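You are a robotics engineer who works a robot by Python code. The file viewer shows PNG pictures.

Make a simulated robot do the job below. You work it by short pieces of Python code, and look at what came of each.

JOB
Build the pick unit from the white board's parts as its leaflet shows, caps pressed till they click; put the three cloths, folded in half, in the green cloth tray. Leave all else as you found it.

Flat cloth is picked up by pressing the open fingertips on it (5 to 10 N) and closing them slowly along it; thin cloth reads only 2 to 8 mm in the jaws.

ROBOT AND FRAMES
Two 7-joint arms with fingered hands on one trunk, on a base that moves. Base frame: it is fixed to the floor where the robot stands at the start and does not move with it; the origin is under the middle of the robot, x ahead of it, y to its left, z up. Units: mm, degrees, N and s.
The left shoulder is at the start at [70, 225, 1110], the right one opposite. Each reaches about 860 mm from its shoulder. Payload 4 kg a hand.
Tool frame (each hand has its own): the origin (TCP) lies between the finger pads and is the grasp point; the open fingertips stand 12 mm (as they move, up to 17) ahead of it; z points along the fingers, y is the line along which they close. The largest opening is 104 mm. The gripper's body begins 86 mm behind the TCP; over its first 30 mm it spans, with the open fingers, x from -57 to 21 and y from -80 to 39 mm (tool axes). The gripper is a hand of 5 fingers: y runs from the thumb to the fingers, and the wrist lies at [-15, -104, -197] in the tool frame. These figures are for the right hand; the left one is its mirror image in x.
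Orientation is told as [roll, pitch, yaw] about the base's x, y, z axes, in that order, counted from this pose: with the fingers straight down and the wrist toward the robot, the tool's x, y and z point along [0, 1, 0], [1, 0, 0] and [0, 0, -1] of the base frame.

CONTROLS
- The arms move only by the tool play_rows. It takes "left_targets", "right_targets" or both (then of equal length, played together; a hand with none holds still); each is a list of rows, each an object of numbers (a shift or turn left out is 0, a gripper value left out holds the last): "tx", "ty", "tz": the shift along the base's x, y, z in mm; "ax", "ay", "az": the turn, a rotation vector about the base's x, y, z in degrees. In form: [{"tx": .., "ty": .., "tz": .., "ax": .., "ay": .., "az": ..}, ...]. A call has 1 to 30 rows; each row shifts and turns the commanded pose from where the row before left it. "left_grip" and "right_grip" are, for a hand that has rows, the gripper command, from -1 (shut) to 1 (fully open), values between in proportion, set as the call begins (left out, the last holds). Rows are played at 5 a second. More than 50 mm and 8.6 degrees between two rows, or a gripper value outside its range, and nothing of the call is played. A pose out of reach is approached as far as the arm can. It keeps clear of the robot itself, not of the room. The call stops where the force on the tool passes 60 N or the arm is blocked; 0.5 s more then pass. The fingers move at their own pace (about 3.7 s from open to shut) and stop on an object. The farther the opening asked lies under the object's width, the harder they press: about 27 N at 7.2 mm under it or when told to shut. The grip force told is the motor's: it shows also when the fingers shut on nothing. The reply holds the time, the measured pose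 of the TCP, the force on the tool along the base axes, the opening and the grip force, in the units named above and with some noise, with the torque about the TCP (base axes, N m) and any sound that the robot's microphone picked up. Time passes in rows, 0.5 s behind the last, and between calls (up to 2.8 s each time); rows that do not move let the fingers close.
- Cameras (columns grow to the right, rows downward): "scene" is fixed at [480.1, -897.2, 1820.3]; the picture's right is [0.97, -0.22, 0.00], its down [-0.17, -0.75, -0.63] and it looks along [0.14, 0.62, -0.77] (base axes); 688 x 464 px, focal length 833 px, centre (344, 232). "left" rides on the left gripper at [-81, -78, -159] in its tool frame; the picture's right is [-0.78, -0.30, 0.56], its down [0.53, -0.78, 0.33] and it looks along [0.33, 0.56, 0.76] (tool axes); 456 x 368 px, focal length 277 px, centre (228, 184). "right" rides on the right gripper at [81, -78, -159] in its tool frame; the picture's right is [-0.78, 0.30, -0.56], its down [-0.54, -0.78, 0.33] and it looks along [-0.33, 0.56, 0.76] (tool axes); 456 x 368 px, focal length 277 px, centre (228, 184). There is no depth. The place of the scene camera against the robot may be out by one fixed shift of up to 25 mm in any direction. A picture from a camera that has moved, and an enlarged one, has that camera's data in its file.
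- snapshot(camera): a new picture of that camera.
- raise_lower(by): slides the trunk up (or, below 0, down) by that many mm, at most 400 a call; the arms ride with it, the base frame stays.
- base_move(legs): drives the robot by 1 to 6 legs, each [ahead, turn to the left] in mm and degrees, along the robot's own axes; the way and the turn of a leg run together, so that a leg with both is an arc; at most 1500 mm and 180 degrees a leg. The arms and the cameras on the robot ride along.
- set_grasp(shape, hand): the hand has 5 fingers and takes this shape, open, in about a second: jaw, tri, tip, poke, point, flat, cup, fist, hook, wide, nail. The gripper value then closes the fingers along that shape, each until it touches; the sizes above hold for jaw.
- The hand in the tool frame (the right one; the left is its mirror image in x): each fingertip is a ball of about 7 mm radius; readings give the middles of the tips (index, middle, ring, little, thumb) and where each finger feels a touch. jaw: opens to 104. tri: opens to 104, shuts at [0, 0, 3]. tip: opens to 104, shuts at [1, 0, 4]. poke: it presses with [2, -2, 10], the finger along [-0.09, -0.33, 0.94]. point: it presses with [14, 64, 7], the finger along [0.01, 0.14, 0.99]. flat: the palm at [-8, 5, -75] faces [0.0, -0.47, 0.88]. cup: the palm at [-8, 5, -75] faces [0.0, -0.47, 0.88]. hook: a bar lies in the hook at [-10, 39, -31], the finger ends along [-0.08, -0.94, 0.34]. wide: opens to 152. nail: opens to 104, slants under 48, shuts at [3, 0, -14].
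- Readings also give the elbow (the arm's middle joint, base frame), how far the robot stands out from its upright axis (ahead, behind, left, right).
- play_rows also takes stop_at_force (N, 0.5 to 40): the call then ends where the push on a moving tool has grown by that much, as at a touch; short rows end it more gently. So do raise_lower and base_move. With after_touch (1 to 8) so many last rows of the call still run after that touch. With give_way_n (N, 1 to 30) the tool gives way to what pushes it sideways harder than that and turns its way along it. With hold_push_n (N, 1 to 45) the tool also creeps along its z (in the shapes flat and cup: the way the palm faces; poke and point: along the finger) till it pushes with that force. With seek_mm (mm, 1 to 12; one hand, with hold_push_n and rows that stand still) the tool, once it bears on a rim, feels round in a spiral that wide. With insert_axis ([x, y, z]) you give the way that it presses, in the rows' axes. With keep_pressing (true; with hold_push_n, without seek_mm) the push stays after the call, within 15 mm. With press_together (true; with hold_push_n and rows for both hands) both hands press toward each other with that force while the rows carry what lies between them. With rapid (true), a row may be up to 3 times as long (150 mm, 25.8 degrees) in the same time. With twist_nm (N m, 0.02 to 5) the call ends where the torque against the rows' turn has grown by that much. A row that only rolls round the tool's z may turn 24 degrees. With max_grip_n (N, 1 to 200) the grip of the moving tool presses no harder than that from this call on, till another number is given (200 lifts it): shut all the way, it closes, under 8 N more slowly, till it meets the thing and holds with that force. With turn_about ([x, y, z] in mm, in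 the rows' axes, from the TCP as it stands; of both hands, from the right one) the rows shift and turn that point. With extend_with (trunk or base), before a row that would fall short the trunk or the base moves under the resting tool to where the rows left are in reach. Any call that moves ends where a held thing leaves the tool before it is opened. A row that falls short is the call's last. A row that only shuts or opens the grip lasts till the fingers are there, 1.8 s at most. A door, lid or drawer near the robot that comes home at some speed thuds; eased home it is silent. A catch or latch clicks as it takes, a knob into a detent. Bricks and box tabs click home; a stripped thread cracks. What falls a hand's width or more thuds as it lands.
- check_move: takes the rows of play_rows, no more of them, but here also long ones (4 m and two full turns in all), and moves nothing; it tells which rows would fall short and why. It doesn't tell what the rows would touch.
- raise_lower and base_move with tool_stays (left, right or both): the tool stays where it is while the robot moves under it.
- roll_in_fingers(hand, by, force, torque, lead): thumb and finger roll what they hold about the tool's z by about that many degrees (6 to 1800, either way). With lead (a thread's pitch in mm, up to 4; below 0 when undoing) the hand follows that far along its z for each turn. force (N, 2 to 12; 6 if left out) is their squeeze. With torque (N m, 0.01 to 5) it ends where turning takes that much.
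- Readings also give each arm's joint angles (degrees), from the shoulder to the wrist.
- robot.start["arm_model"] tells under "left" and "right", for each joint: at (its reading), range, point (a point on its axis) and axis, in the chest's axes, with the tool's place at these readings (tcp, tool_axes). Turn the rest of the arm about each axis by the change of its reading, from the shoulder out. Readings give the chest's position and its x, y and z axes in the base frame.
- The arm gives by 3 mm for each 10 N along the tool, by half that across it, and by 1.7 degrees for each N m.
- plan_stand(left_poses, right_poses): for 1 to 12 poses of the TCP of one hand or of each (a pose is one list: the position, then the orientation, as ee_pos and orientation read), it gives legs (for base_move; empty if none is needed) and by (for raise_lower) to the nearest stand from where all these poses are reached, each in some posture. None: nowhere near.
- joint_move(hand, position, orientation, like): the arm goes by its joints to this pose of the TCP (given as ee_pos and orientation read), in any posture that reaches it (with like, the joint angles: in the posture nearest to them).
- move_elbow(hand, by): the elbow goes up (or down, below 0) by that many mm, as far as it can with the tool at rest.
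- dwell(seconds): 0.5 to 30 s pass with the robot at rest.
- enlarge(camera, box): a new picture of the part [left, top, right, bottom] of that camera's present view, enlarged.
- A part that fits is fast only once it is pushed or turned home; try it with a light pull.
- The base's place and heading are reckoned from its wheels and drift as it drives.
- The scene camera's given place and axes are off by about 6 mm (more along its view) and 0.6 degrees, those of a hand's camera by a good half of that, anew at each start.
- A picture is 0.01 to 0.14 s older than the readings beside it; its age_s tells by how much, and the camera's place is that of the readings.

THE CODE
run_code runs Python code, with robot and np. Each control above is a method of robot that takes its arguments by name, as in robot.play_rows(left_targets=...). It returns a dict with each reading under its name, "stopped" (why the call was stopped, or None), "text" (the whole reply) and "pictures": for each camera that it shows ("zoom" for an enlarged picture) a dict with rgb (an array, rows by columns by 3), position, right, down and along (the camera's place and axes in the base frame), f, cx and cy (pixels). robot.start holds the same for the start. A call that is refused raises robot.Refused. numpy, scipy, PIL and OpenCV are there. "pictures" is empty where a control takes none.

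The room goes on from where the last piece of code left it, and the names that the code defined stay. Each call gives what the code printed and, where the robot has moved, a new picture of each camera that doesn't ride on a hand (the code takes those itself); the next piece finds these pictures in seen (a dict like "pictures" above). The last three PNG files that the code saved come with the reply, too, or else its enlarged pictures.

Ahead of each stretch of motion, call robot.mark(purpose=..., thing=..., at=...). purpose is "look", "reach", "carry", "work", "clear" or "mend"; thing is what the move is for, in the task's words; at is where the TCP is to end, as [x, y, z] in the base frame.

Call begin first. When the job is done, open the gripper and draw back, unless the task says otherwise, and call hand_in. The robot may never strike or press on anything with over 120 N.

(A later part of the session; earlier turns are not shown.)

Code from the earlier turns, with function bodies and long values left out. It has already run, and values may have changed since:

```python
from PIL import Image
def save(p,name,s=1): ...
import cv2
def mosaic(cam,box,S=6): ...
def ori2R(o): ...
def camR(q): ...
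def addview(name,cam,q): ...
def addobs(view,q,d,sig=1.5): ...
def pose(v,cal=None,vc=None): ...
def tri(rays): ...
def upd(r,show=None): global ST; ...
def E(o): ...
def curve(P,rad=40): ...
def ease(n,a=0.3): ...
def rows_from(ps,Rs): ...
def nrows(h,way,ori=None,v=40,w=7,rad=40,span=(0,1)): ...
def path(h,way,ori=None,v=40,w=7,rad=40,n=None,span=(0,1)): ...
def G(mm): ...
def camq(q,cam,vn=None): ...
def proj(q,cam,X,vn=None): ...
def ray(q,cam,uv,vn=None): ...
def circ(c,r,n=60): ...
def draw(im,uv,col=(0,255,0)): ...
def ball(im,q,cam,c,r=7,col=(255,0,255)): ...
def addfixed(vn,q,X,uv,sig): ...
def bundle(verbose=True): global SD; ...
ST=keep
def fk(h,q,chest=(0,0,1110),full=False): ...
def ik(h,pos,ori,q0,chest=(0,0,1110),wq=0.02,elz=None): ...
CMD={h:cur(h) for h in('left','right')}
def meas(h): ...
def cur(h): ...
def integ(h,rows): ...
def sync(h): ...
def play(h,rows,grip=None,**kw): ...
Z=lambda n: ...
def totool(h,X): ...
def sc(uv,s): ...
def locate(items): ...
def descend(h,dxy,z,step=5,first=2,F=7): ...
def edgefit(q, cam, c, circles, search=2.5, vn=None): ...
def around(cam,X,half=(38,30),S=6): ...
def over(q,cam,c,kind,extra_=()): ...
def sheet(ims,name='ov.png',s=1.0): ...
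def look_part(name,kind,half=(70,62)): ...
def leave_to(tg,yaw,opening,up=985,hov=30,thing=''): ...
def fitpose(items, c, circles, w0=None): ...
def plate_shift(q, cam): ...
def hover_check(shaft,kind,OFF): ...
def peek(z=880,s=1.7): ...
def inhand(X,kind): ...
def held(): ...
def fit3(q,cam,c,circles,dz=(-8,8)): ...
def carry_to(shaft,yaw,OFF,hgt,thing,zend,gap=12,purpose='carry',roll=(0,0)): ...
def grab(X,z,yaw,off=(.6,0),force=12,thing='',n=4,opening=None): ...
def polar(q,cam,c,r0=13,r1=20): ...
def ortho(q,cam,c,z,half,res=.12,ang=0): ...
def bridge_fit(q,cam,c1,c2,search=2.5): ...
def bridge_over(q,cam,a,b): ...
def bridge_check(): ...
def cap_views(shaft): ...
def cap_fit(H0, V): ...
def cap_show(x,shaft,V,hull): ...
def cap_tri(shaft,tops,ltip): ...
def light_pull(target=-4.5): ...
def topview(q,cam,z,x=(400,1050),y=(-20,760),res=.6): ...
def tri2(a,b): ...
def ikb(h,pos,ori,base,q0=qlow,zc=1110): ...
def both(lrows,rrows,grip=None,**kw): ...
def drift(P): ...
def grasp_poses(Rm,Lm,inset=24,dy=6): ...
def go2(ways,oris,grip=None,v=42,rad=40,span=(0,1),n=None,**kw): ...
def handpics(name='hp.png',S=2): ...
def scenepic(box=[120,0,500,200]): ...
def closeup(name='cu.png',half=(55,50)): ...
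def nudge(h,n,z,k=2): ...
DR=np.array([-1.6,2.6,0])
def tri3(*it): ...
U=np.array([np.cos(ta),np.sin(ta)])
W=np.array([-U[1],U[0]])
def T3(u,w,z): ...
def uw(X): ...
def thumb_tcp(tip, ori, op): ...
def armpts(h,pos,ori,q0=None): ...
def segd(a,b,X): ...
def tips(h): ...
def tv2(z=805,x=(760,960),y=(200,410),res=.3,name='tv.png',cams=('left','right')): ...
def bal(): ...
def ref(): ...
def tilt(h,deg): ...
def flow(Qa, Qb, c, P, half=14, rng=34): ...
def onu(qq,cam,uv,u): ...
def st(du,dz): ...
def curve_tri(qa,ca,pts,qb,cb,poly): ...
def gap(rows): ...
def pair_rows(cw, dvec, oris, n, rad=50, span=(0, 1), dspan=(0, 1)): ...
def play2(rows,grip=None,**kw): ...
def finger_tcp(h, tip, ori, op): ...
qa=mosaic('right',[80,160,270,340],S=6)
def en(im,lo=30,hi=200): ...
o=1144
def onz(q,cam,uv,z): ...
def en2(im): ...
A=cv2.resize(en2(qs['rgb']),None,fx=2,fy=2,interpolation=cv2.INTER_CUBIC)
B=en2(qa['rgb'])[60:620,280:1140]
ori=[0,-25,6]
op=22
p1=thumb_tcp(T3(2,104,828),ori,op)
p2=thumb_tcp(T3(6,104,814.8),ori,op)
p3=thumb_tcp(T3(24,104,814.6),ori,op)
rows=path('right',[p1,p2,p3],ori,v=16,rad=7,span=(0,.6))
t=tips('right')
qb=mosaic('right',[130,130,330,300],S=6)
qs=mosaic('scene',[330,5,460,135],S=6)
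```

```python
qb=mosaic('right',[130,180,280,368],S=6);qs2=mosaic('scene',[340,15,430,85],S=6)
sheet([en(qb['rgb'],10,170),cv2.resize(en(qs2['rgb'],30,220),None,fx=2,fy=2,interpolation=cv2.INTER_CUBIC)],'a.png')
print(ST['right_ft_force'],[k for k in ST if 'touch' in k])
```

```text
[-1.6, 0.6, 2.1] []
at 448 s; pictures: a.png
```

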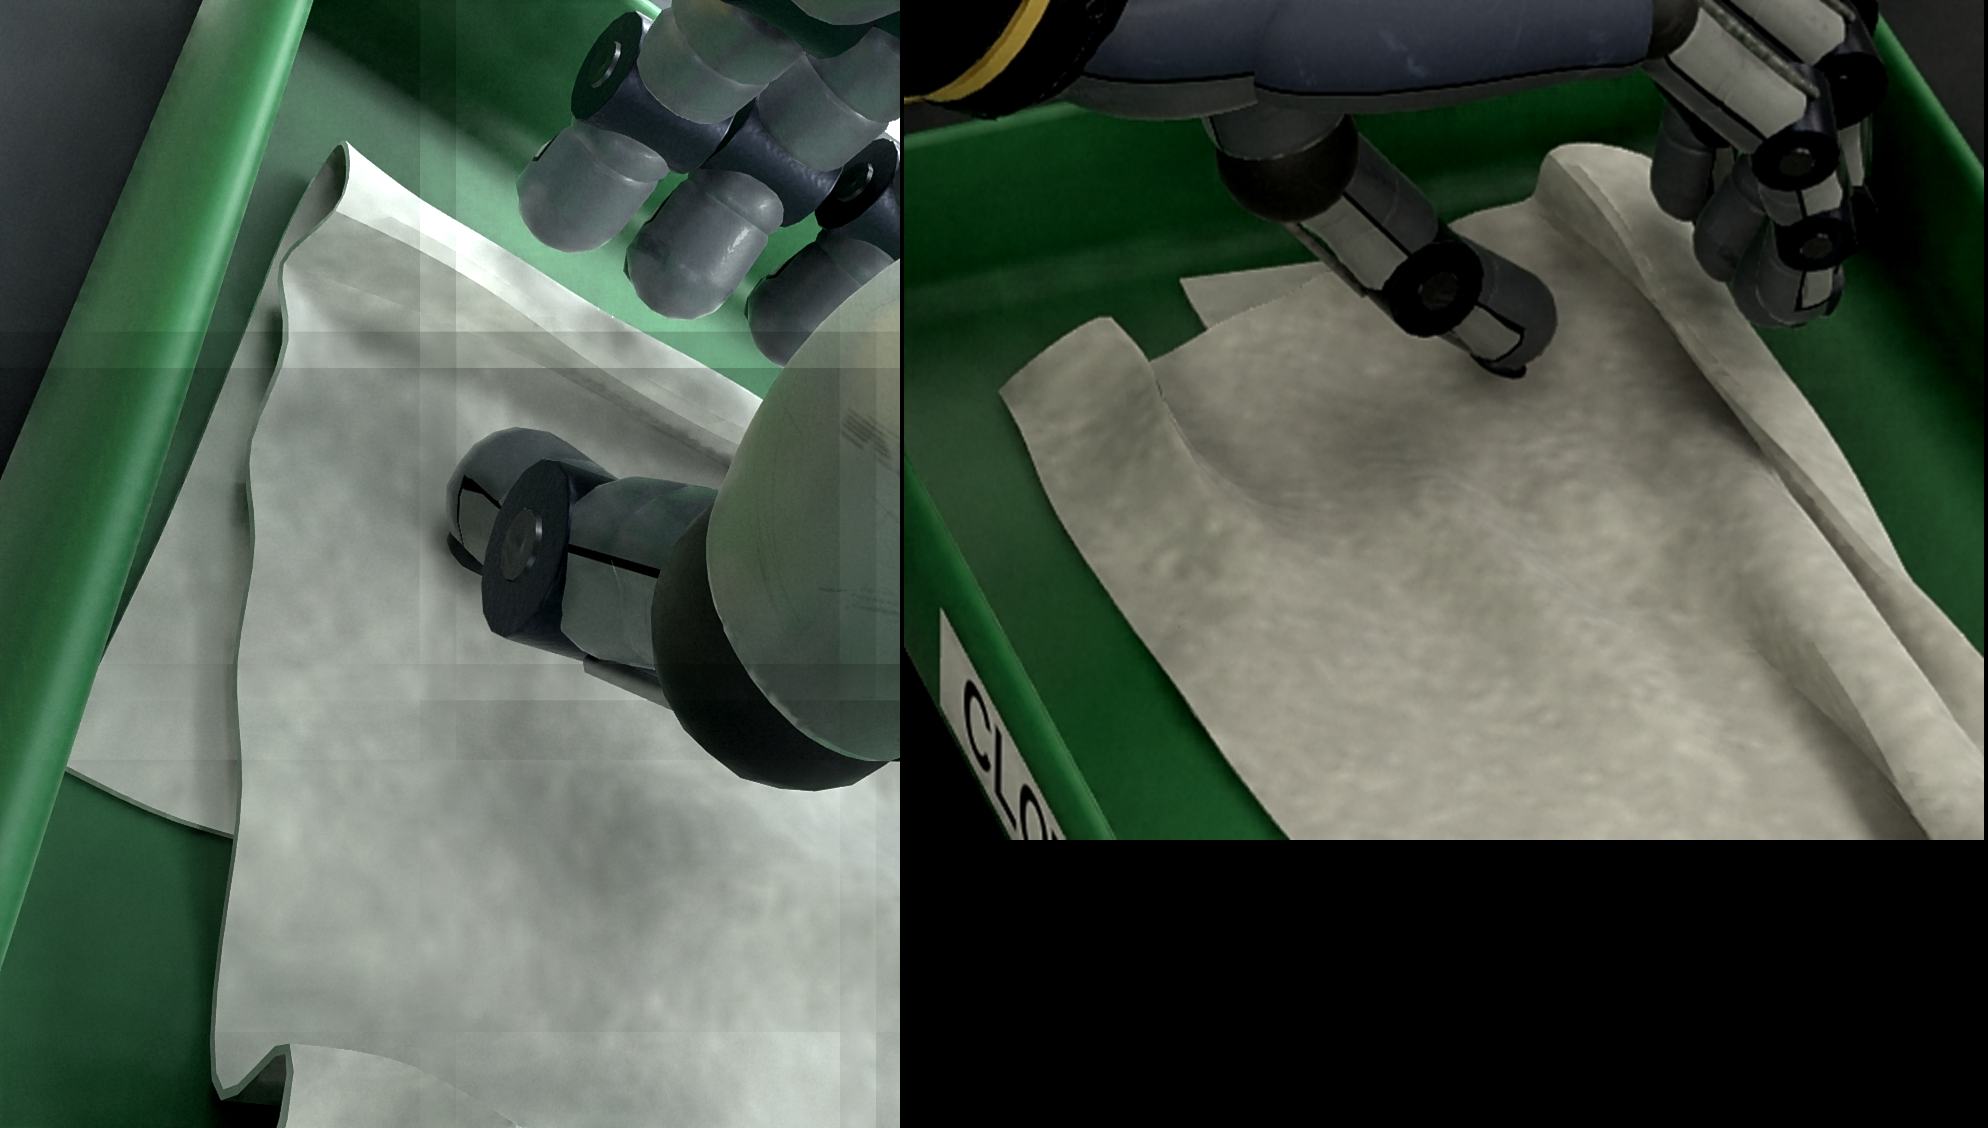

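```python
f=lambda s:((s[0]-904)/2,s[1]/2)
for nm,a,s in [('crest',(340,208),(1555,147)),('foot',(283,265),(1533,197)),('bot corner',(57,762),(1181,279)),('pleat top',(290,1045),(1110,318)),('nail',(462,558),(1508,374))]:
    X,e=tri3((qb,'right',a),(qs2,'scene',f(s)));print(nm,X,e,uw(X))
print('crest line');
for s in [(1590,185),(1625,235),(1655,290),(1700,350),(1760,425)]:
    print([uw(onz(qs2,'scene',f(s),z)) for z in (818,824)])
for a in [(420,235),(480,275),(540,315),(600,350),(680,390)]:
    print([uw(onz(qb,'right',a,z)) for z in (818,824)])
print('outline',[uw(onz(qb,'right',a,812)) for a in [(345,143),(420,200),(520,260),(620,320),(750,392)]])
print('outline',[uw(onz(qb,'right',a,818)) for a in [(345,143),(420,200),(520,260),(620,320),(750,392)]])
print('top corner',uw(onz(qs2,'scene',f((1000,390)),806)))
```

```text
crest [884. 374. 822.] [0.9, 0.9] [ 42.7 136.1]
foot [881. 375. 812.] [0.5, 0.5] [ 39.8 137.5]
bot corner [821. 374. 807.] [1.0, 1.0] [-19.9 143.1]
pleat top [804. 352. 819.] [0.9, 0.9] [-39.2 123. ]
nail [867. 340. 805.] [1.1, 1.1] [ 22.1 104.2]
crest line
[array([ 47.2, 130.8]), array([ 43.9, 123.4])]
[array([ 47.6, 116.7]), array([ 44.2, 109.4])]
[array([ 46.7, 101.8]), array([43.4, 94.6])]
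[array([47.6, 85.2]), array([44.3, 78.1])]
[array([49.3, 64.4]), array([46. , 57.4])]
[array([ 49.3, 123.8]), array([ 41.8, 127.1])]
[array([ 48.8, 114.8]), array([ 41.3, 118.5])]
[array([ 48.3, 105.5]), array([ 40.9, 109.7])]
[array([48.6, 96. ]), array([ 41.1, 100.7])]
[array([50.2, 82.8]), array([42.6, 88.2])]
outline [array([ 64.6, 133.4]), array([ 62.9, 121.4]), array([ 63.3, 105.2]), array([63.7, 88.1]), array([65.5, 64.2])]
outline [array([ 56.7, 136.1]), array([ 55.1, 124.7]), array([ 55.5, 109.2]), array([55.9, 92.9]), array([57.6, 70.2])]
top corner [-55.8 127.4]
at 448 s; pictures: none, as the robot has not moved
```

```python
p0,q0=meas('right');CMD['right']=(p0,q0)
d=np.r_[-U*29-W*2,0]
robot.mark(purpose="mend",thing="white cloth, drawn back from the far wall",at=[float(v) for v in (p0+d).round()])
rows=[{'tz':-1.5}]+[dict(tx=float(d[0]*k),ty=float(d[1]*k)) for k in np.diff(ease(6))]
r=play('right',rows,stop_at_force=15)
t=tips('right');print([(uw(x),x[2]) for x in t])
qb=mosaic('right',[110,170,280,368],S=6);qs2=mosaic('scene',[330,15,460,135],S=6)
sheet([en(qb['rgb'],10,170),en(qs2['rgb'],30,220)],'a.png')
```

```text
right pos [855.2, 337.0, 824.3] ori [-0.1, -25.0, 6.3] F [-0.6, 1.3, 2.8] M [0.02, -0.03, -0.15] open 23.2 gf 0.0
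  > right joints allow a turn about the tool's z of: [100.0, -60.0]
[(array([ 27.2, 109.2]), np.float64(828.0)), (array([27.9, 91.9]), np.float64(828.7)), (array([27. , 74.9]), np.float64(832.1)), (array([24. , 59.2]), np.float64(843.9)), (array([ -4.5, 102.5]), np.float64(814.1))]
at 450 s; pictures: scene, a.png
```

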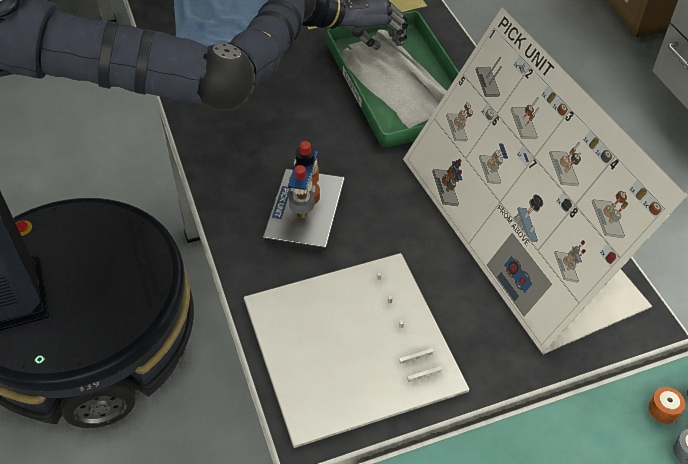

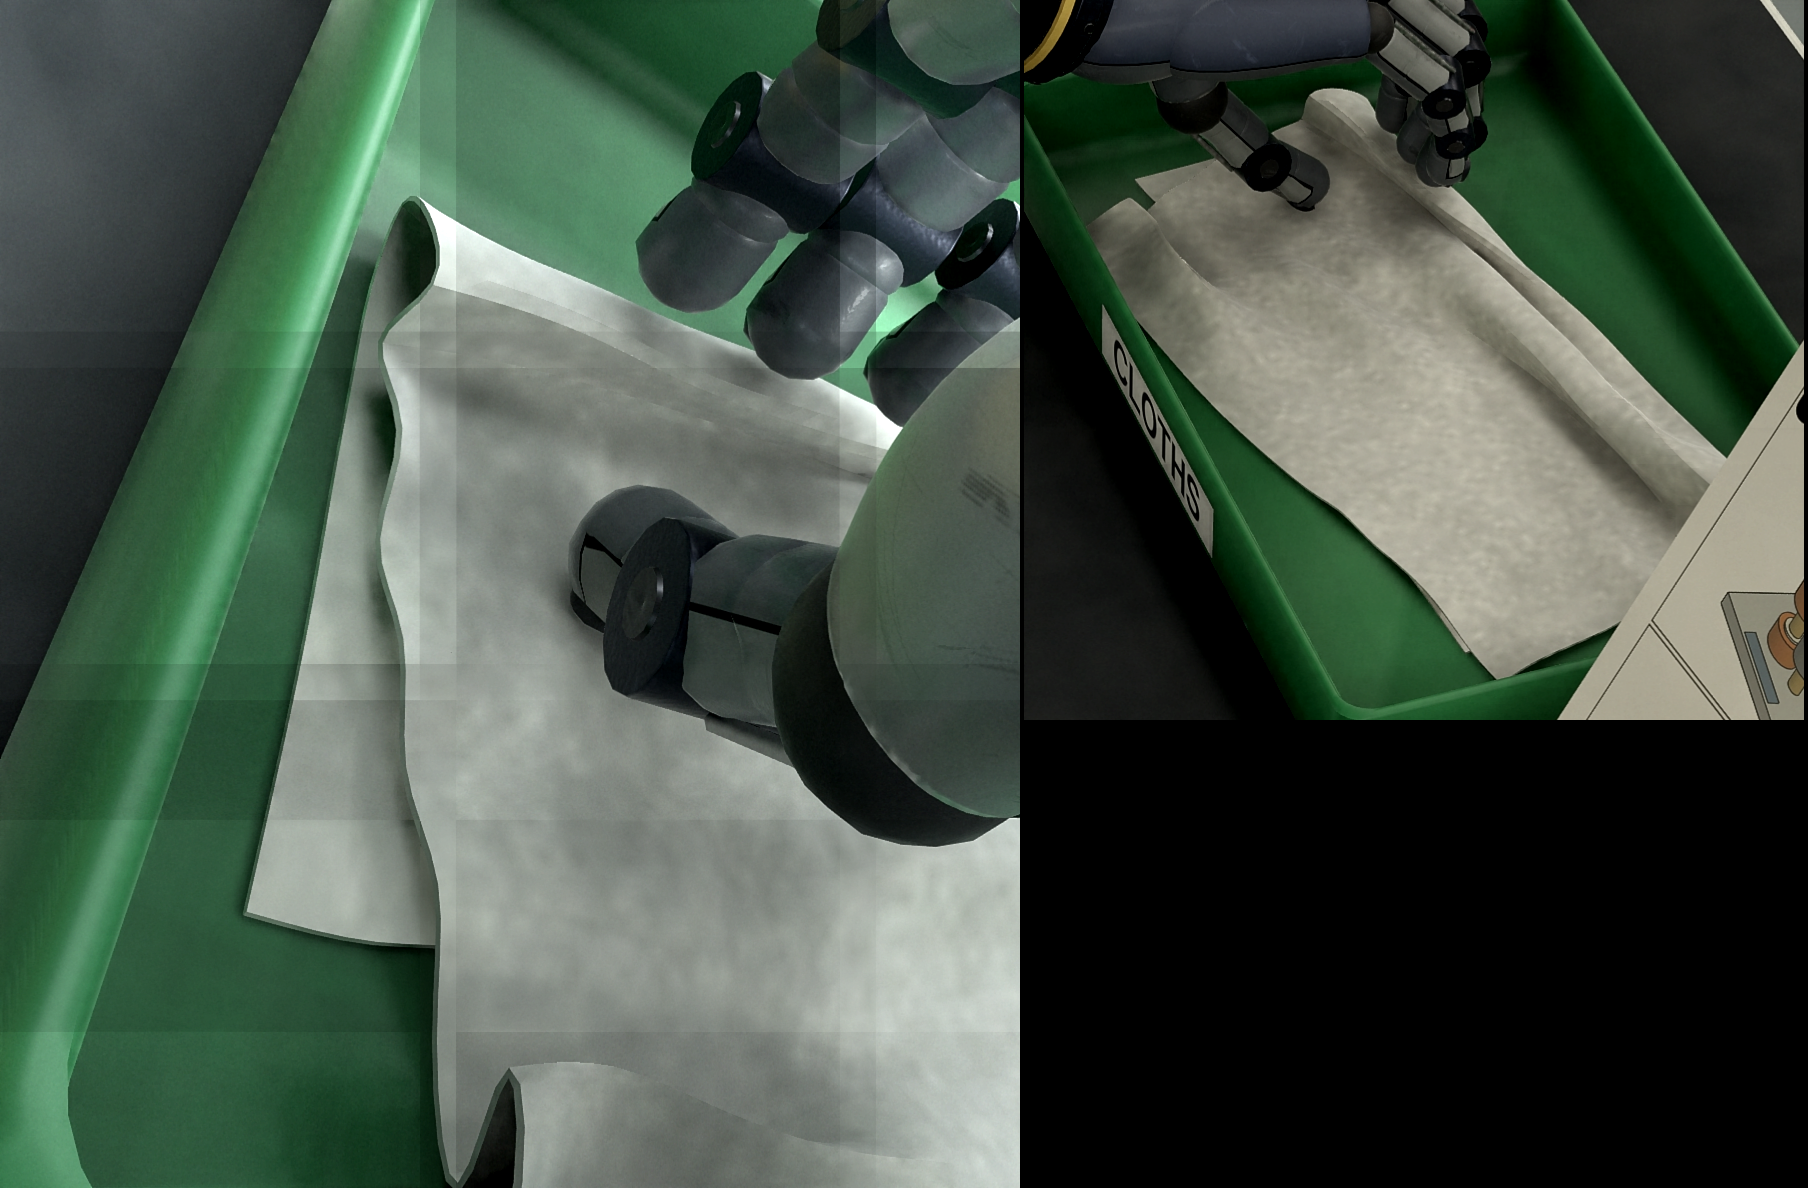

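```python
f=lambda s:((s[0]-1024),s[1])
for nm,a,s in [('tip',(414,197),(1368,100)),('crest',(436,287),(1308,92)),('foot',(383,345),(1302,120)),('bot corner',(246,913),(1135,179)),('pleat top',(511,1070),(1133,199))]:
    X,e=tri3((qb,'right',a),(qs2,'scene',f(s)));print(nm,X,e,uw(X))
print('top corner',uw(onz(qs2,'scene',f((1087,230)),806)),'right',uw(onz(qs2,'scene',f((1497,678)),806)),uw(onz(qs2,'scene',f((1468,652)),805)))
for z in (812,818): print('outline',[uw(onz(qb,'right',a,z)) for a in [(414,197),(500,245),(600,287),(750,345),(890,415)]])
for z in (818,824): print('crest',[uw(onz(qb,'right',a,z)) for a in [(436,287),(520,300),(600,335),(700,385),(870,450)]])
print('scene outline',[uw(onz(qs2,'scene',f(s),810)) for s in [(1375,120),(1400,160),(1480,215),(1540,270),(1600,335),(1725,455)]])
print(ST['right_fingertips'])
```

```text
tip [871. 375. 813.] [0.2, 0.2] [ 29.9 138.6]
crest [849. 371. 823.] [0.8, 0.8] [  7.6 137. ]
foot [848. 371. 812.] [0.4, 0.4] [  6.6 137.1]
bot corner [789. 361. 807.] [0.9, 0.9] [-53.2 133.6]
pleat top [783. 338. 817.] [1.0, 1.0] [-61.6 111.4]
top corner [-75.4 115.5] right [ -31.8 -120.3] [ -35.1 -106.2]
outline [array([ 31.2, 138.5]), array([ 32.1, 125.7]), array([ 35.7, 110.4]), array([42.6, 84.9]), array([46.5, 58.1])]
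outline [array([ 23.5, 140.9]), array([ 24.4, 128.7]), array([ 27.8, 114.1]), array([34.3, 89.8]), array([38.1, 64.4])]
crest [array([ 11.8, 135.4]), array([ 17.5, 124.7]), array([ 19.8, 113.2]), array([21.6, 97.7]), array([28.9, 68.7])]
crest [array([  4.8, 138. ]), array([ 10.2, 127.9]), array([ 12.3, 116.9]), array([ 14.1, 102.3]), array([20.9, 74.7])]
scene outline [array([ 30.2, 132.8]), array([ 30.1, 110.6]), array([43.6, 75.9]), array([50.9, 44.1]), array([56.2,  8.5]), array([ 69.6, -56.3])]
[[6.7, 17.2, 3.9], [-10.6, 18.0, 3.6], [-27.6, 18.7, 0.2], [-43.3, 21.0, -11.8], [0.0, -17.4, 3.1]]
at 450 s; pictures: none, as the robot has not moved
```

```python
p0,q0=meas('right');CMD['right']=(p0,q0)
ori=[0,5,14];op=34
p2=finger_tcp('right',T3(46,103,812),ori,op)
robot.mark(purpose="mend",thing="fold of the white cloth, pinched to roll it forward",at=[float(v) for v in p2.round()])
rows=[{'tz':4.0},{'tz':7.0}]
CMDs=CMD['right'];integ('right',rows)
rows+=path('right',[p0+[2,0,19],p2+[0,0,26],p2],ori,v=16,w=6.5,rad=9,span=(0,.62));CMD['right']=CMDs
print(len(rows),robot.check_move(right_targets=rows)['text'])
r=play('right',rows+Z(1),G(op),stop_at_force=8)
t=tips('right');print([(uw(x),x[2]) for x in t])
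qb=mosaic('right',[110,170,280,368],S=6);qs2=mosaic('scene',[330,15,460,135],S=6)
sheet([en(qb['rgb'],10,170),en(qs2['rgb'],30,220)],'a.png')
```

```text
13 every row is in reach
right fingertips at the last pose, as now bent (base frame): [[883.0, 348.0, 812.0], [887.0, 331.0, 812.0], [892.0, 315.0, 815.0], [899.0, 301.0, 827.0], [849.0, 334.0, 816.0]]
right pos [868.0, 338.4, 817.8] ori [0.1, 4.8, 13.7] F [2.0, 1.4, -0.3] M [-0.14, 0.09, -0.01] open 34.6 gf 0.1
  > right_touch: [[10.2, 23.5, 11.8], -, -, -, -]
  > right joints allow a turn about the tool's z of: [50.0, -40.0]
[(array([ 45.8, 111.6]), np.float64(812.0)), (array([47.9, 95.8]), np.float64(812.2)), (array([51.3, 77.6]), np.float64(814.9)), (array([55.7, 64.2]), np.float64(827.0)), (array([-2.3, 99.2]), np.float64(816.5))]
at 453 s; pictures: scene, a.png
```

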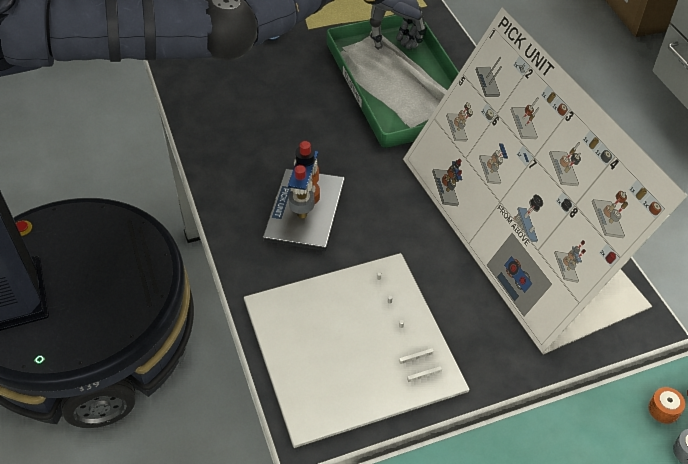

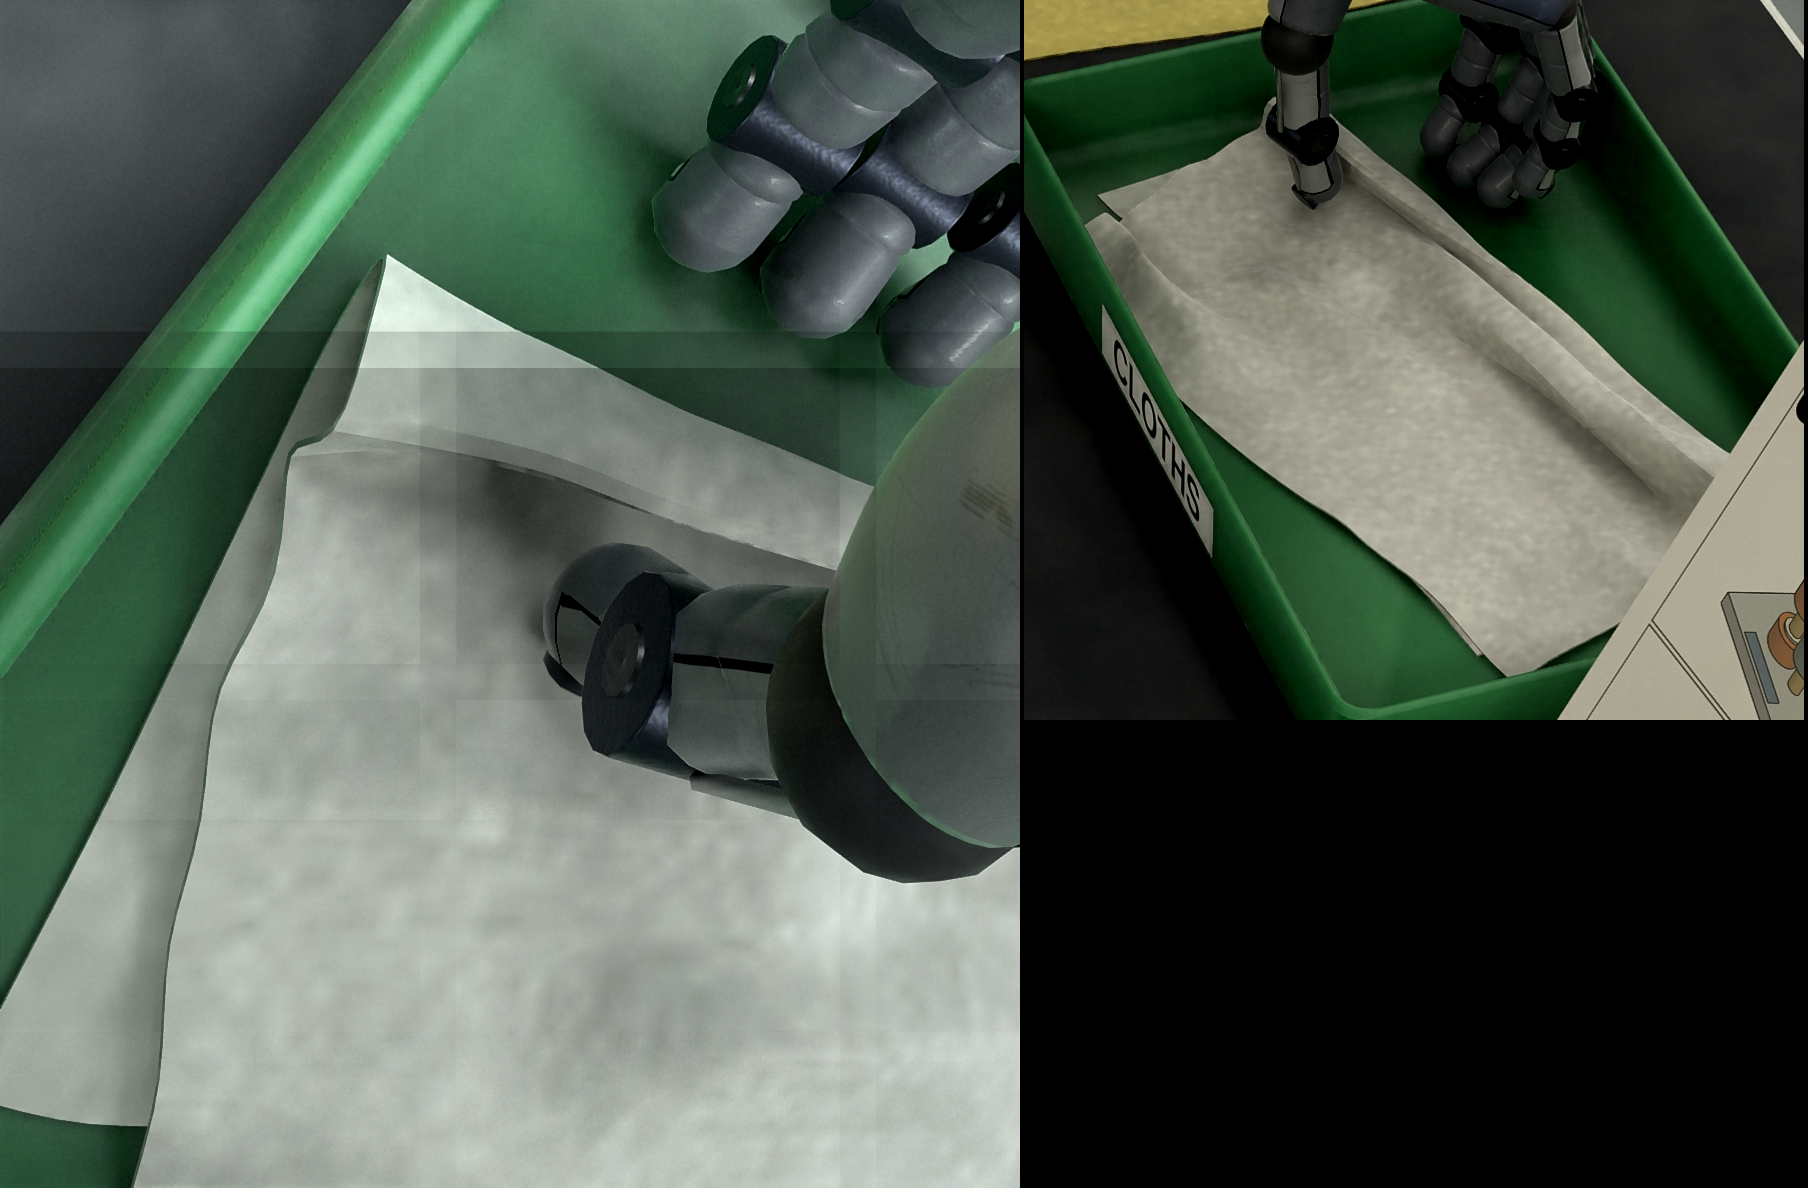

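```python
for z in (810,814): print('outline',[uw(onz(qb,'right',a,z)) for a in [(387,256),(500,322),(600,372),(750,440),(872,487)]])
for z in (817,822): print('crest',[uw(onz(qb,'right',a,z)) for a in [(335,432),(430,447),(520,468),(620,500),(720,535),(835,570)]])
print('scene outline',[uw(onz(qs2,'scene',f(s),810)) for s in [(1340,125),(1400,178),(1450,222),(1500,265),(1570,320),(1725,452)]])
for z in (817,822): print('scene crest',[uw(onz(qs2,'scene',f(s),z)) for s in [(1270,100),(1345,158),(1400,205),(1450,240),(1500,278)]])
print('bot corner',uw(onz(qs2,'scene',f((1098,193)),806)),'pleat',uw(onz(qs2,'scene',f((1108,214)),817)),'right',uw(onz(qs2,'scene',f((1508,677)),806)))
```

```text
outline [array([ 16.7, 141.1]), array([ 18.8, 125.9]), array([ 21.6, 112.3]), array([26.9, 90.8]), array([32.4, 72.4])]
outline [array([ 15.1, 142. ]), array([ 17.2, 127.1]), array([ 20. , 113.8]), array([25.1, 92.8]), array([30.5, 74.9])]
crest [array([ -4.4, 136.6]), array([  0.2, 127.1]), array([  4.3, 117.3]), array([  8.3, 105.2]), array([12.2, 92.2]), array([17.6, 76.6])]
crest [array([ -5.8, 137.8]), array([ -1.3, 128.6]), array([  2.6, 119.1]), array([  6.5, 107.4]), array([10.3, 94.8]), array([15.5, 79.6])]
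scene outline [array([ 18.5, 134.1]), array([ 26.6, 102. ]), array([33.3, 75.9]), array([40. , 50.6]), array([50.2, 18.3]), array([ 70.1, -55. ])]
scene crest [array([ -1.8, 145.4]), array([ 10.1, 109.1]), array([17.8, 80.9]), array([26.1, 59.4]), array([33.7, 36.7])]
scene crest [array([ -4.3, 139.1]), array([  7.5, 103.1]), array([15.2, 75. ]), array([23.4, 53.6]), array([31. , 31.1])]
bot corner [-65.8 132.1] pleat [-71.1 107.6] right [ -28.6 -120.9]
at 453 s; pictures: none, as the robot has not moved
```

```python
p0,q0=meas('right');CMD['right']=(p0,q0)
a=np.radians(14);fw=np.array([np.cos(a),np.sin(a),0])
robot.mark(purpose="mend",thing="fold of the white cloth, pinched to roll it forward",at=[float(v) for v in (p0+fw*8+[0,0,18]).round()])
rows=Z(3)+[dict(tx=float(fw[0]*1.2),ty=float(fw[1]*1.2)) for _ in range(4)]+Z(2)
r=play('right',rows,-1,max_grip_n=14)
qb0=mosaic('right',[130,170,280,330],S=6)
r=play('right',[dict(tz=float(18*k),tx=float(fw[0]*3*k),ty=float(fw[1]*3*k)) for k in np.diff(ease(4))])
qb=mosaic('right',[110,170,280,368],S=6);qs2=mosaic('scene',[330,15,460,135],S=6)
sheet([en(qb['rgb'],10,170),en(qs2['rgb'],30,220)],'a.png');Image.fromarray(en(qb0['rgb'],10,170)).save('b.png')
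```

```text
right pos [871.9, 339.3, 818.0] ori [0.1, 4.9, 13.7] F [0.3, 1.5, 1.9] M [-0.28, 0.14, -0.12] open 0.0 gf 14.3
  > left_mean force: [0.79, -1.64, -0.19]
  > right_mean force: [0.26, 1.63, 1.87]
  > right_touch: [-, [-9.9, 1.8, 14.7], -, -, -]
  > right joints allow a turn about the tool's z of: [40.0, -30.0]
right pos [875.0, 340.0, 835.4] ori [0.1, 4.9, 13.7] F [0.2, 2.2, 1.1] M [-0.32, 0.0, -0.32] open 0.0 gf 13.9
  > right joints allow a turn about the tool's z of: [40.0, -30.0]
at 460 s; pictures: scene, a.png, b.png
```

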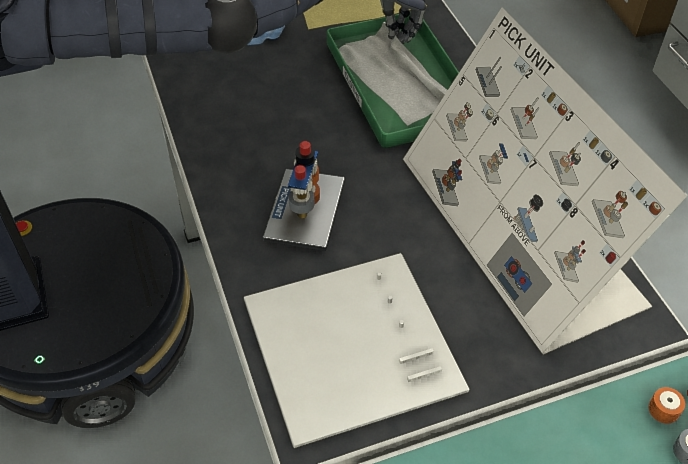

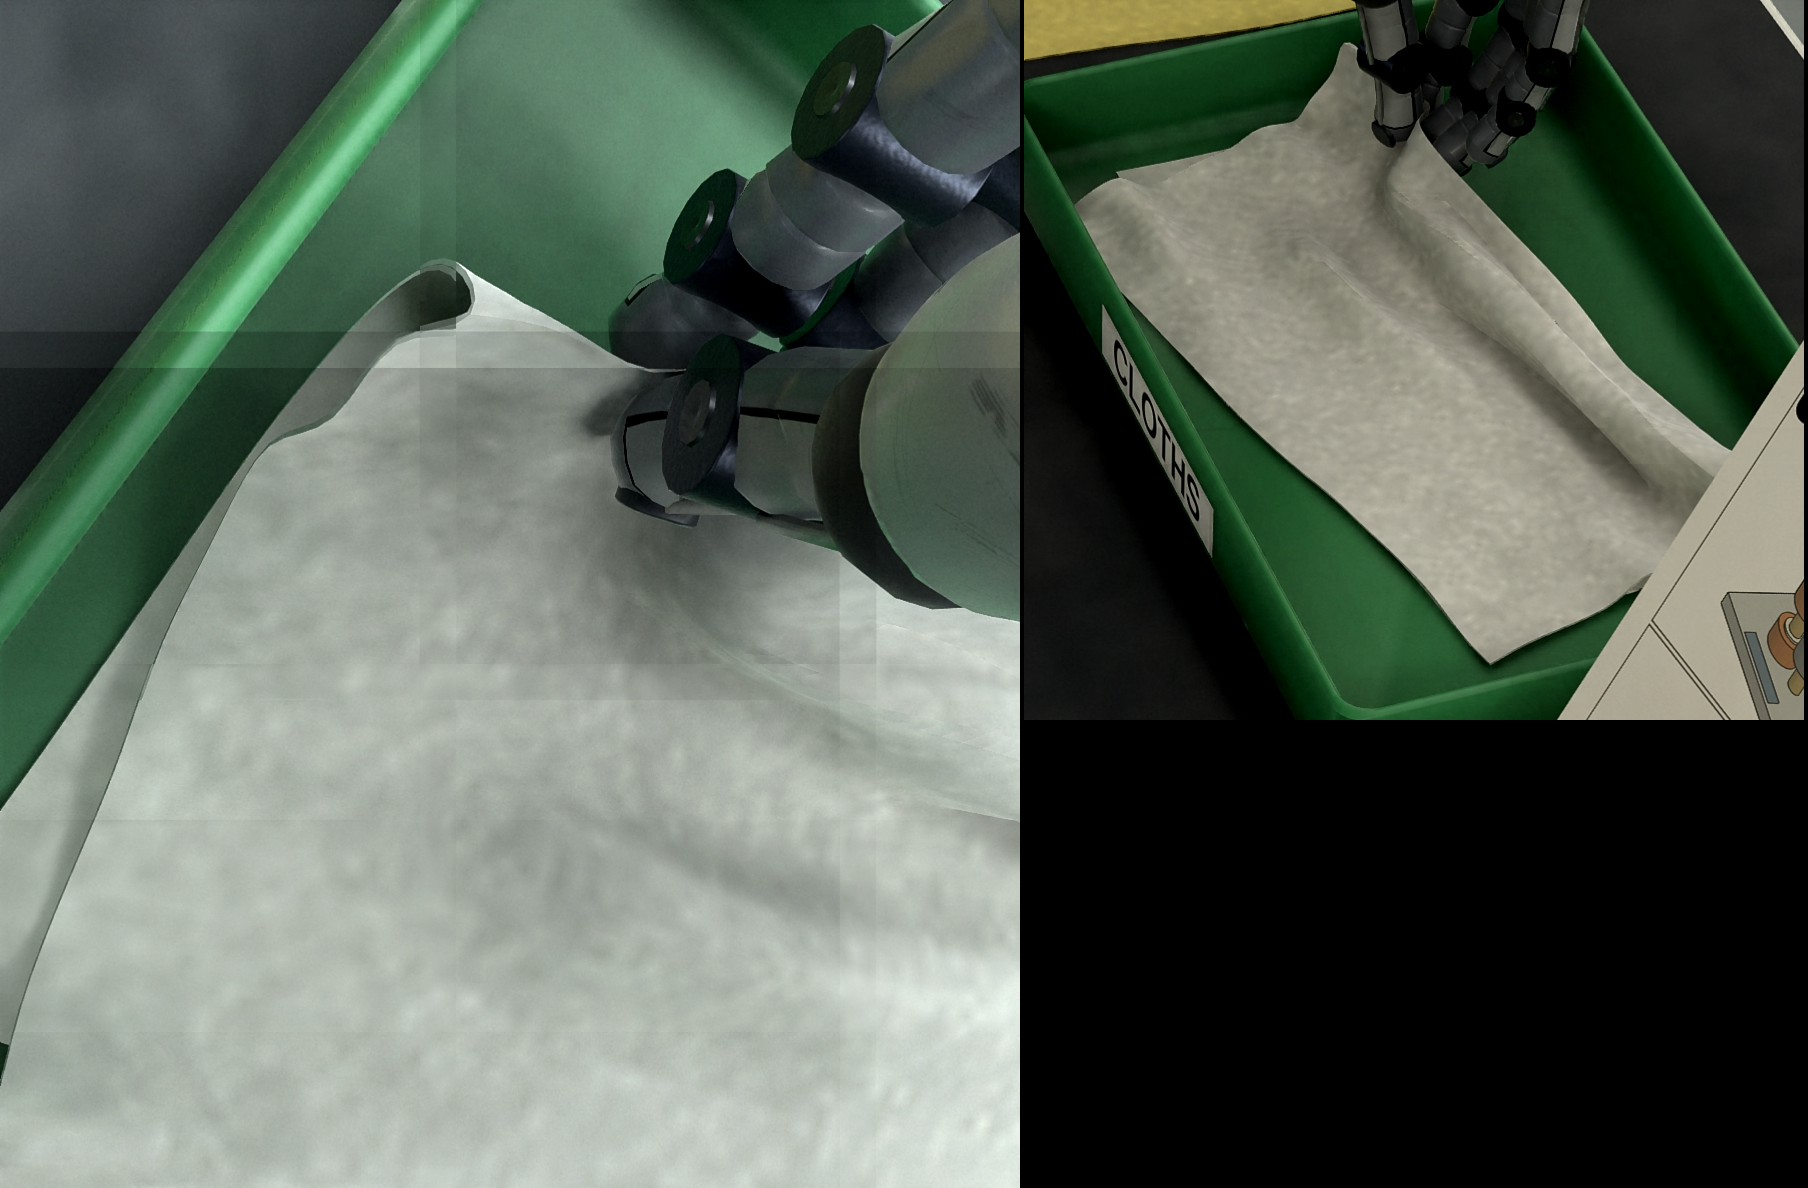

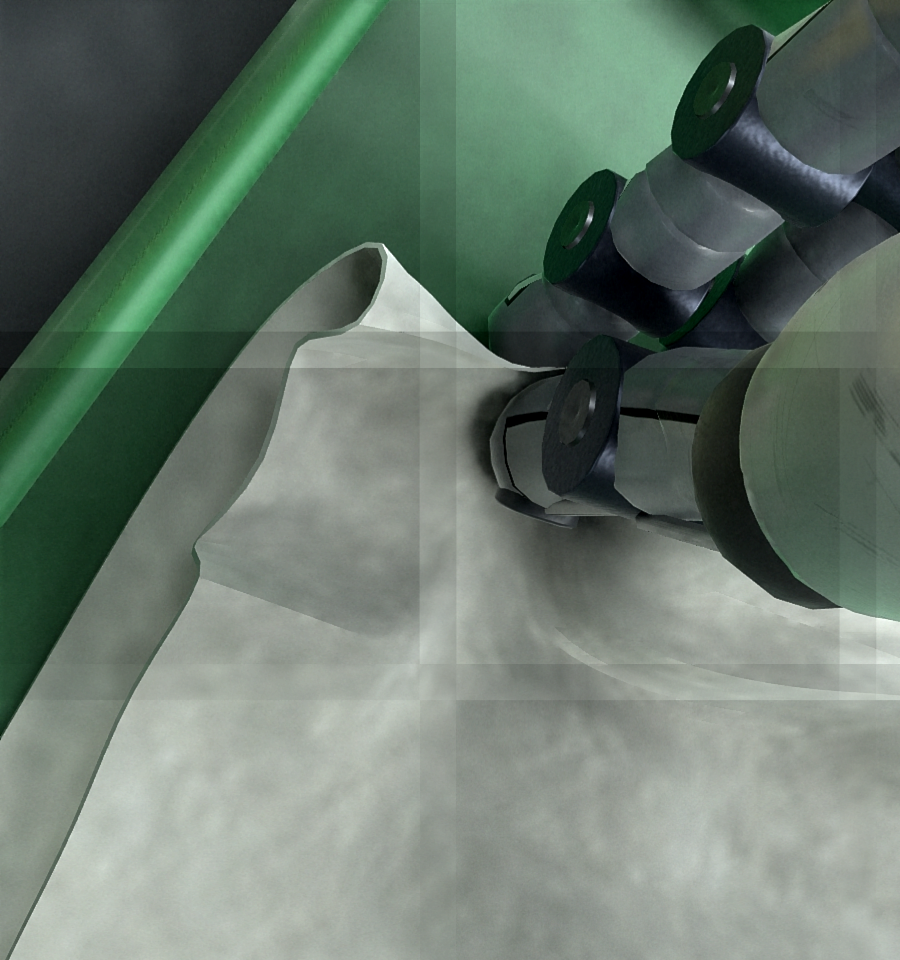

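```python
qs3=mosaic('scene',[330,30,380,75],S=6);save(qs3,'b.png')
Image.fromarray(cv2.resize(en(qs3['rgb'],20,200),None,fx=3,fy=3,interpolation=cv2.INTER_CUBIC)).save('b.png')
print('bot corner',uw(onz(qs2,'scene',f((1116,172)),806)),'top',uw(onz(qs2,'scene',f((1076,205)),807)),'right',uw(onz(qs2,'scene',f((1490,663)),806)))
X,e=tri3((qb,'right',(458,263)),(qs2,'scene',f((1350,44))));print(X,e,uw(X),uw(ST['right_ee_pos']))
```

```text
bot corner [-56.6 140.3] top [-74.9 127.4] right [ -31.3 -113.7]
[864. 373. 839.] [0.8, 0.8] [ 22.7 137.3] [ 30.  103.3]
at 460 s; pictures: b.png
```

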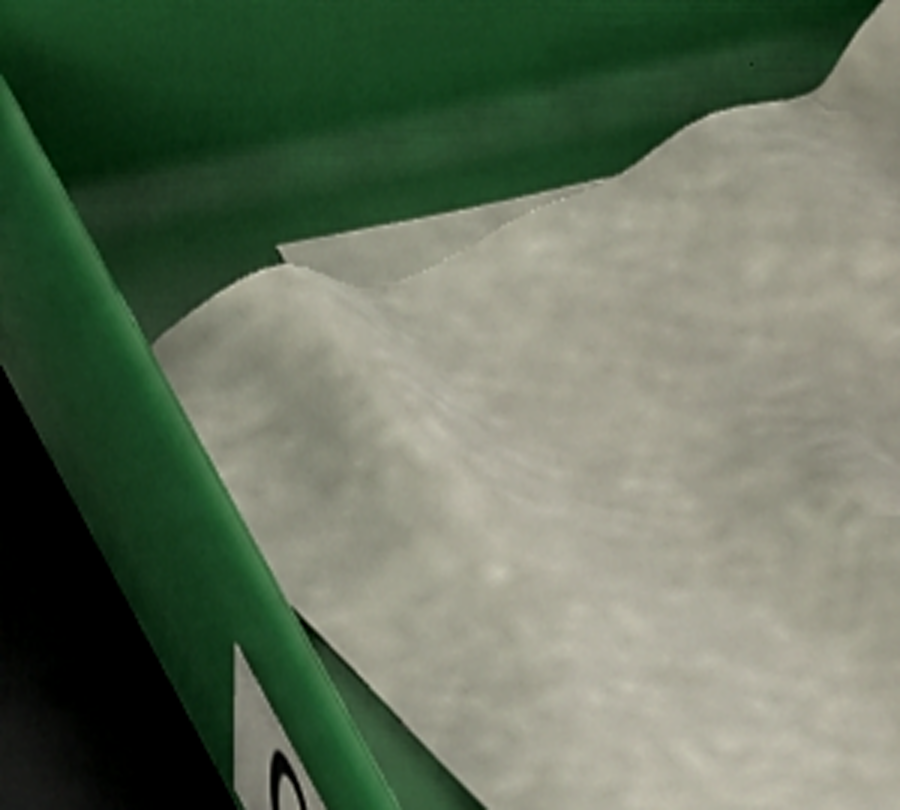

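```python
p0,q0=meas('right');CMD['right']=(p0,q0)
p2=T3(54,102,822)
robot.mark(purpose="mend",thing="fold of the white cloth, laid forward",at=[float(v) for v in p2.round()])
rows=path('right',[T3(45,102.5,831),p2],[0,-14,9],v=8,w=5,rad=12)
print(len(rows),robot.check_move(right_targets=rows)['text'])
r=play('right',rows,stop_at_force=8)
robot.mark(purpose="clear",thing="white cloth",at=[float(v) for v in (p2+[0,0,45]).round()])
rows=[dict(tx=1.2,ty=.15),dict(tx=1.8,ty=.25,tz=.5),dict(tx=1.8,ty=.25,tz=1.0),dict(tx=1,tz=3),dict(tz=7),dict(tz=11),dict(tz=12),dict(tz=9),dict(tz=3)]
r=play('right',rows,G(15))
qb=mosaic('right',[60,160,280,368],S=5);qs2=mosaic('scene',[330,15,460,135],S=6)
sheet([en(qb['rgb'],10,170),en(qs2['rgb'],30,220)],'a.png')
```

```text
6 every row is in reach
right fingertips at the last pose, as now bent (base frame): [[906.0, 347.0, 819.0], [905.0, 329.0, 817.0], [903.0, 314.0, 821.0], [903.0, 300.0, 834.0], [896.0, 340.0, 817.0]]
right pos [898.7, 341.2, 822.1] ori [-0.2, -13.8, 9.4] F [0.1, 3.6, 0.7] M [-0.44, 0.07, -0.34] open 0.0 gf 14.3
  > right joints allow a turn about the tool's z of: [60.0, -20.0]
right pos [904.7, 341.9, 867.9] ori [-0.1, -13.8, 9.4] F [-2.0, 0.7, 1.0] M [-0.13, -0.21, -0.27] open 14.8 gf 0.0
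  > right joints allow a turn about the tool's z of: [60.0, -30.0]
at 464 s; pictures: scene, a.png
```

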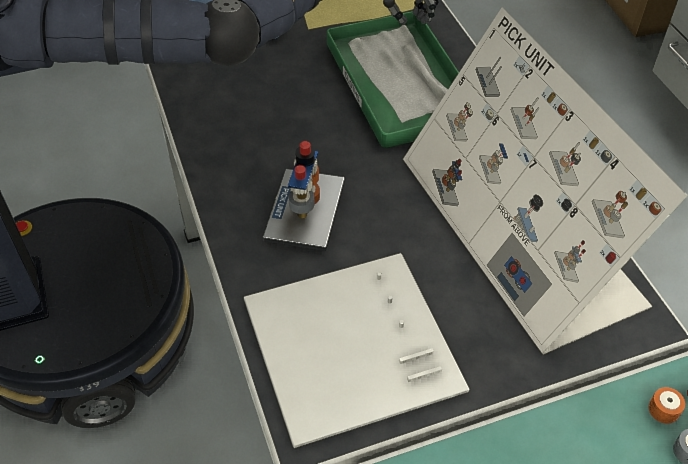

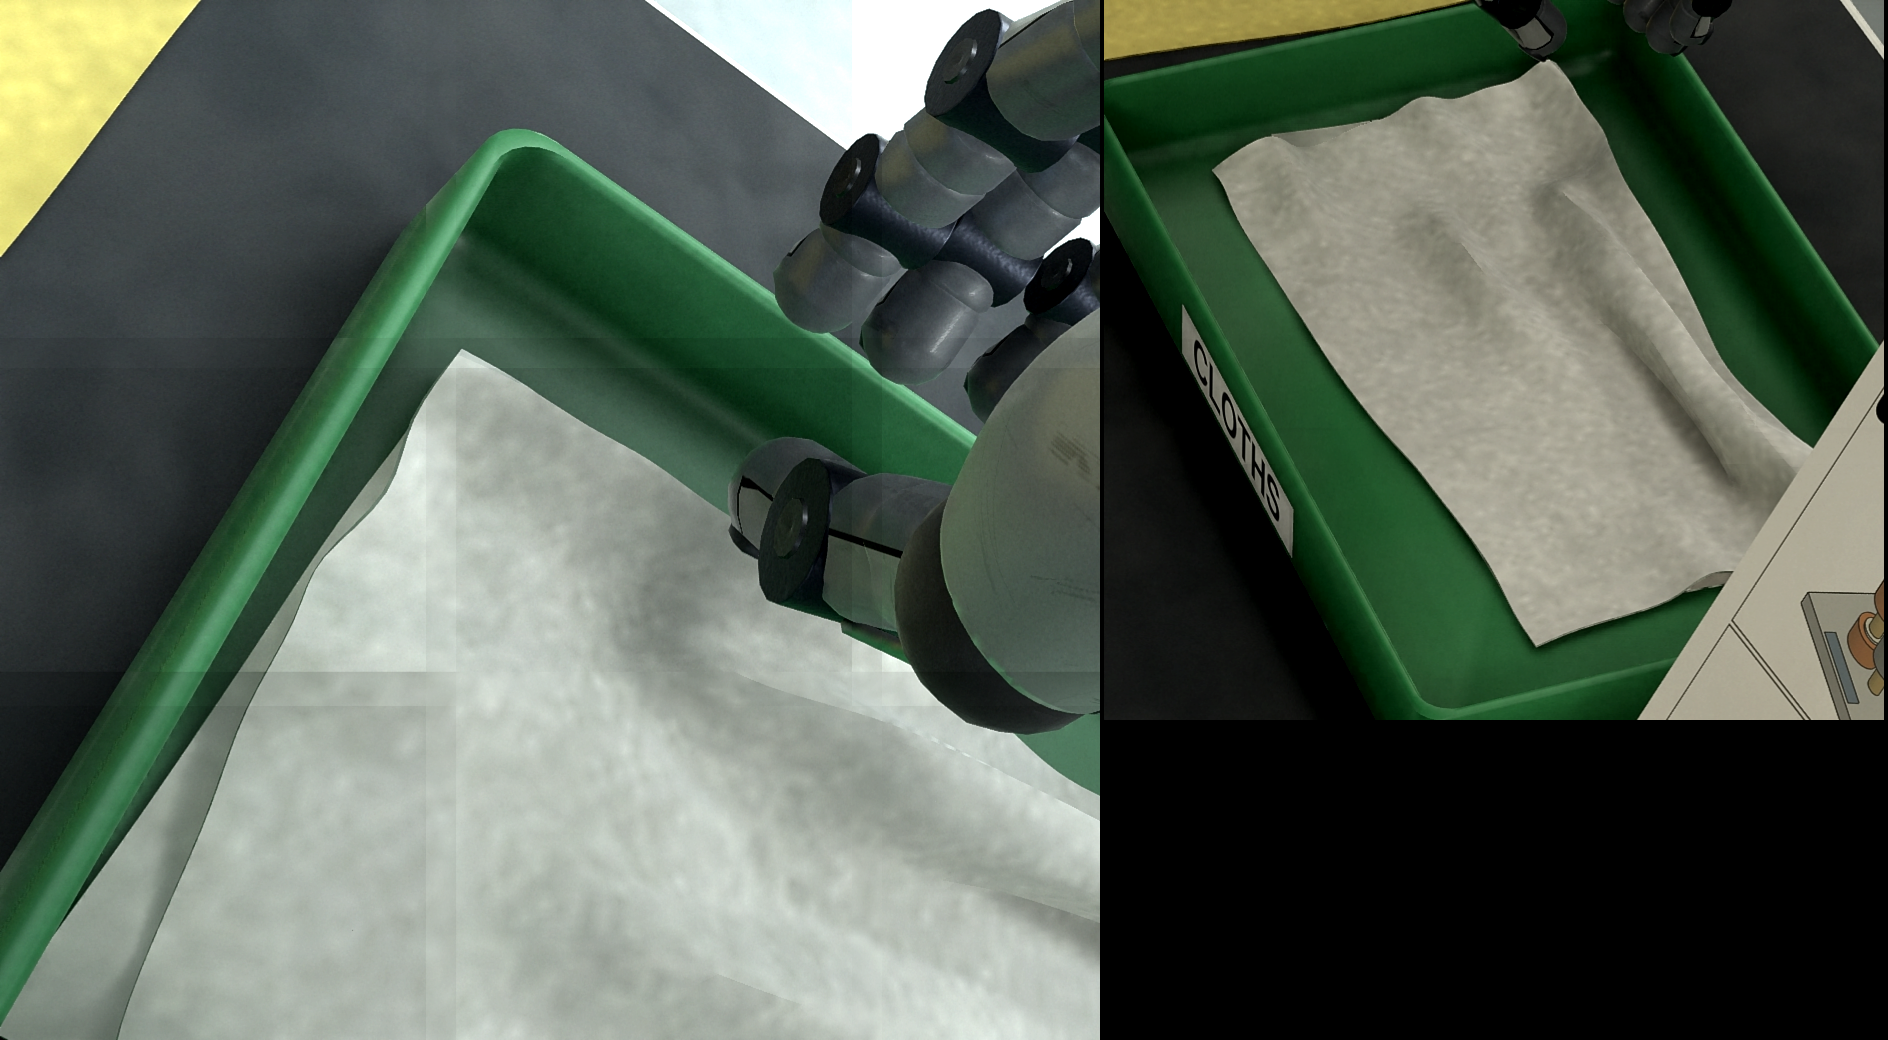

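```python
f=lambda s:((s[0]-1104),s[1])
for nm,s,z in [('top L',(1213,170),806),('bot L',(1272,135),807),('right',(1537,646),806),('near mid',(1340,380),806),('near r',(1450,510),806),('far1',(1606,140),810),('far2',(1665,250),808),('far3',(1725,368),808),('far4',(1812,445),808),('ridge',(1680,340),820)]:
    print(nm,uw(onz(qs2,'scene',f(s),z)))
X,e=tri3((qb,'right',(461,350)),(qs2,'scene',f((1550,60))));print(X,e,uw(X))
q=mosaic('scene',[330,15,460,135],S=6)
Image.fromarray(en(topview(q,'scene',807,x=(750,980),y=(60,420),res=.3),20,220)).save('a.png')
```

```text
top L [-51.1 139.4]
bot L [-27.2 149. ]
right [ -37.7 -103.7]
near mid [-49.5  28.2]
near r [-39.7 -39.3]
far1 [ 72.5 106.7]
far2 [69.4 50.8]
far3 [64.2 -8.6]
far4 [ 74.6 -50.7]
ridge [49.6 -4.7]
[907. 381. 820.] [0.1, 0.1] [ 66.3 140.6]
at 464 s; pictures: a.png
```

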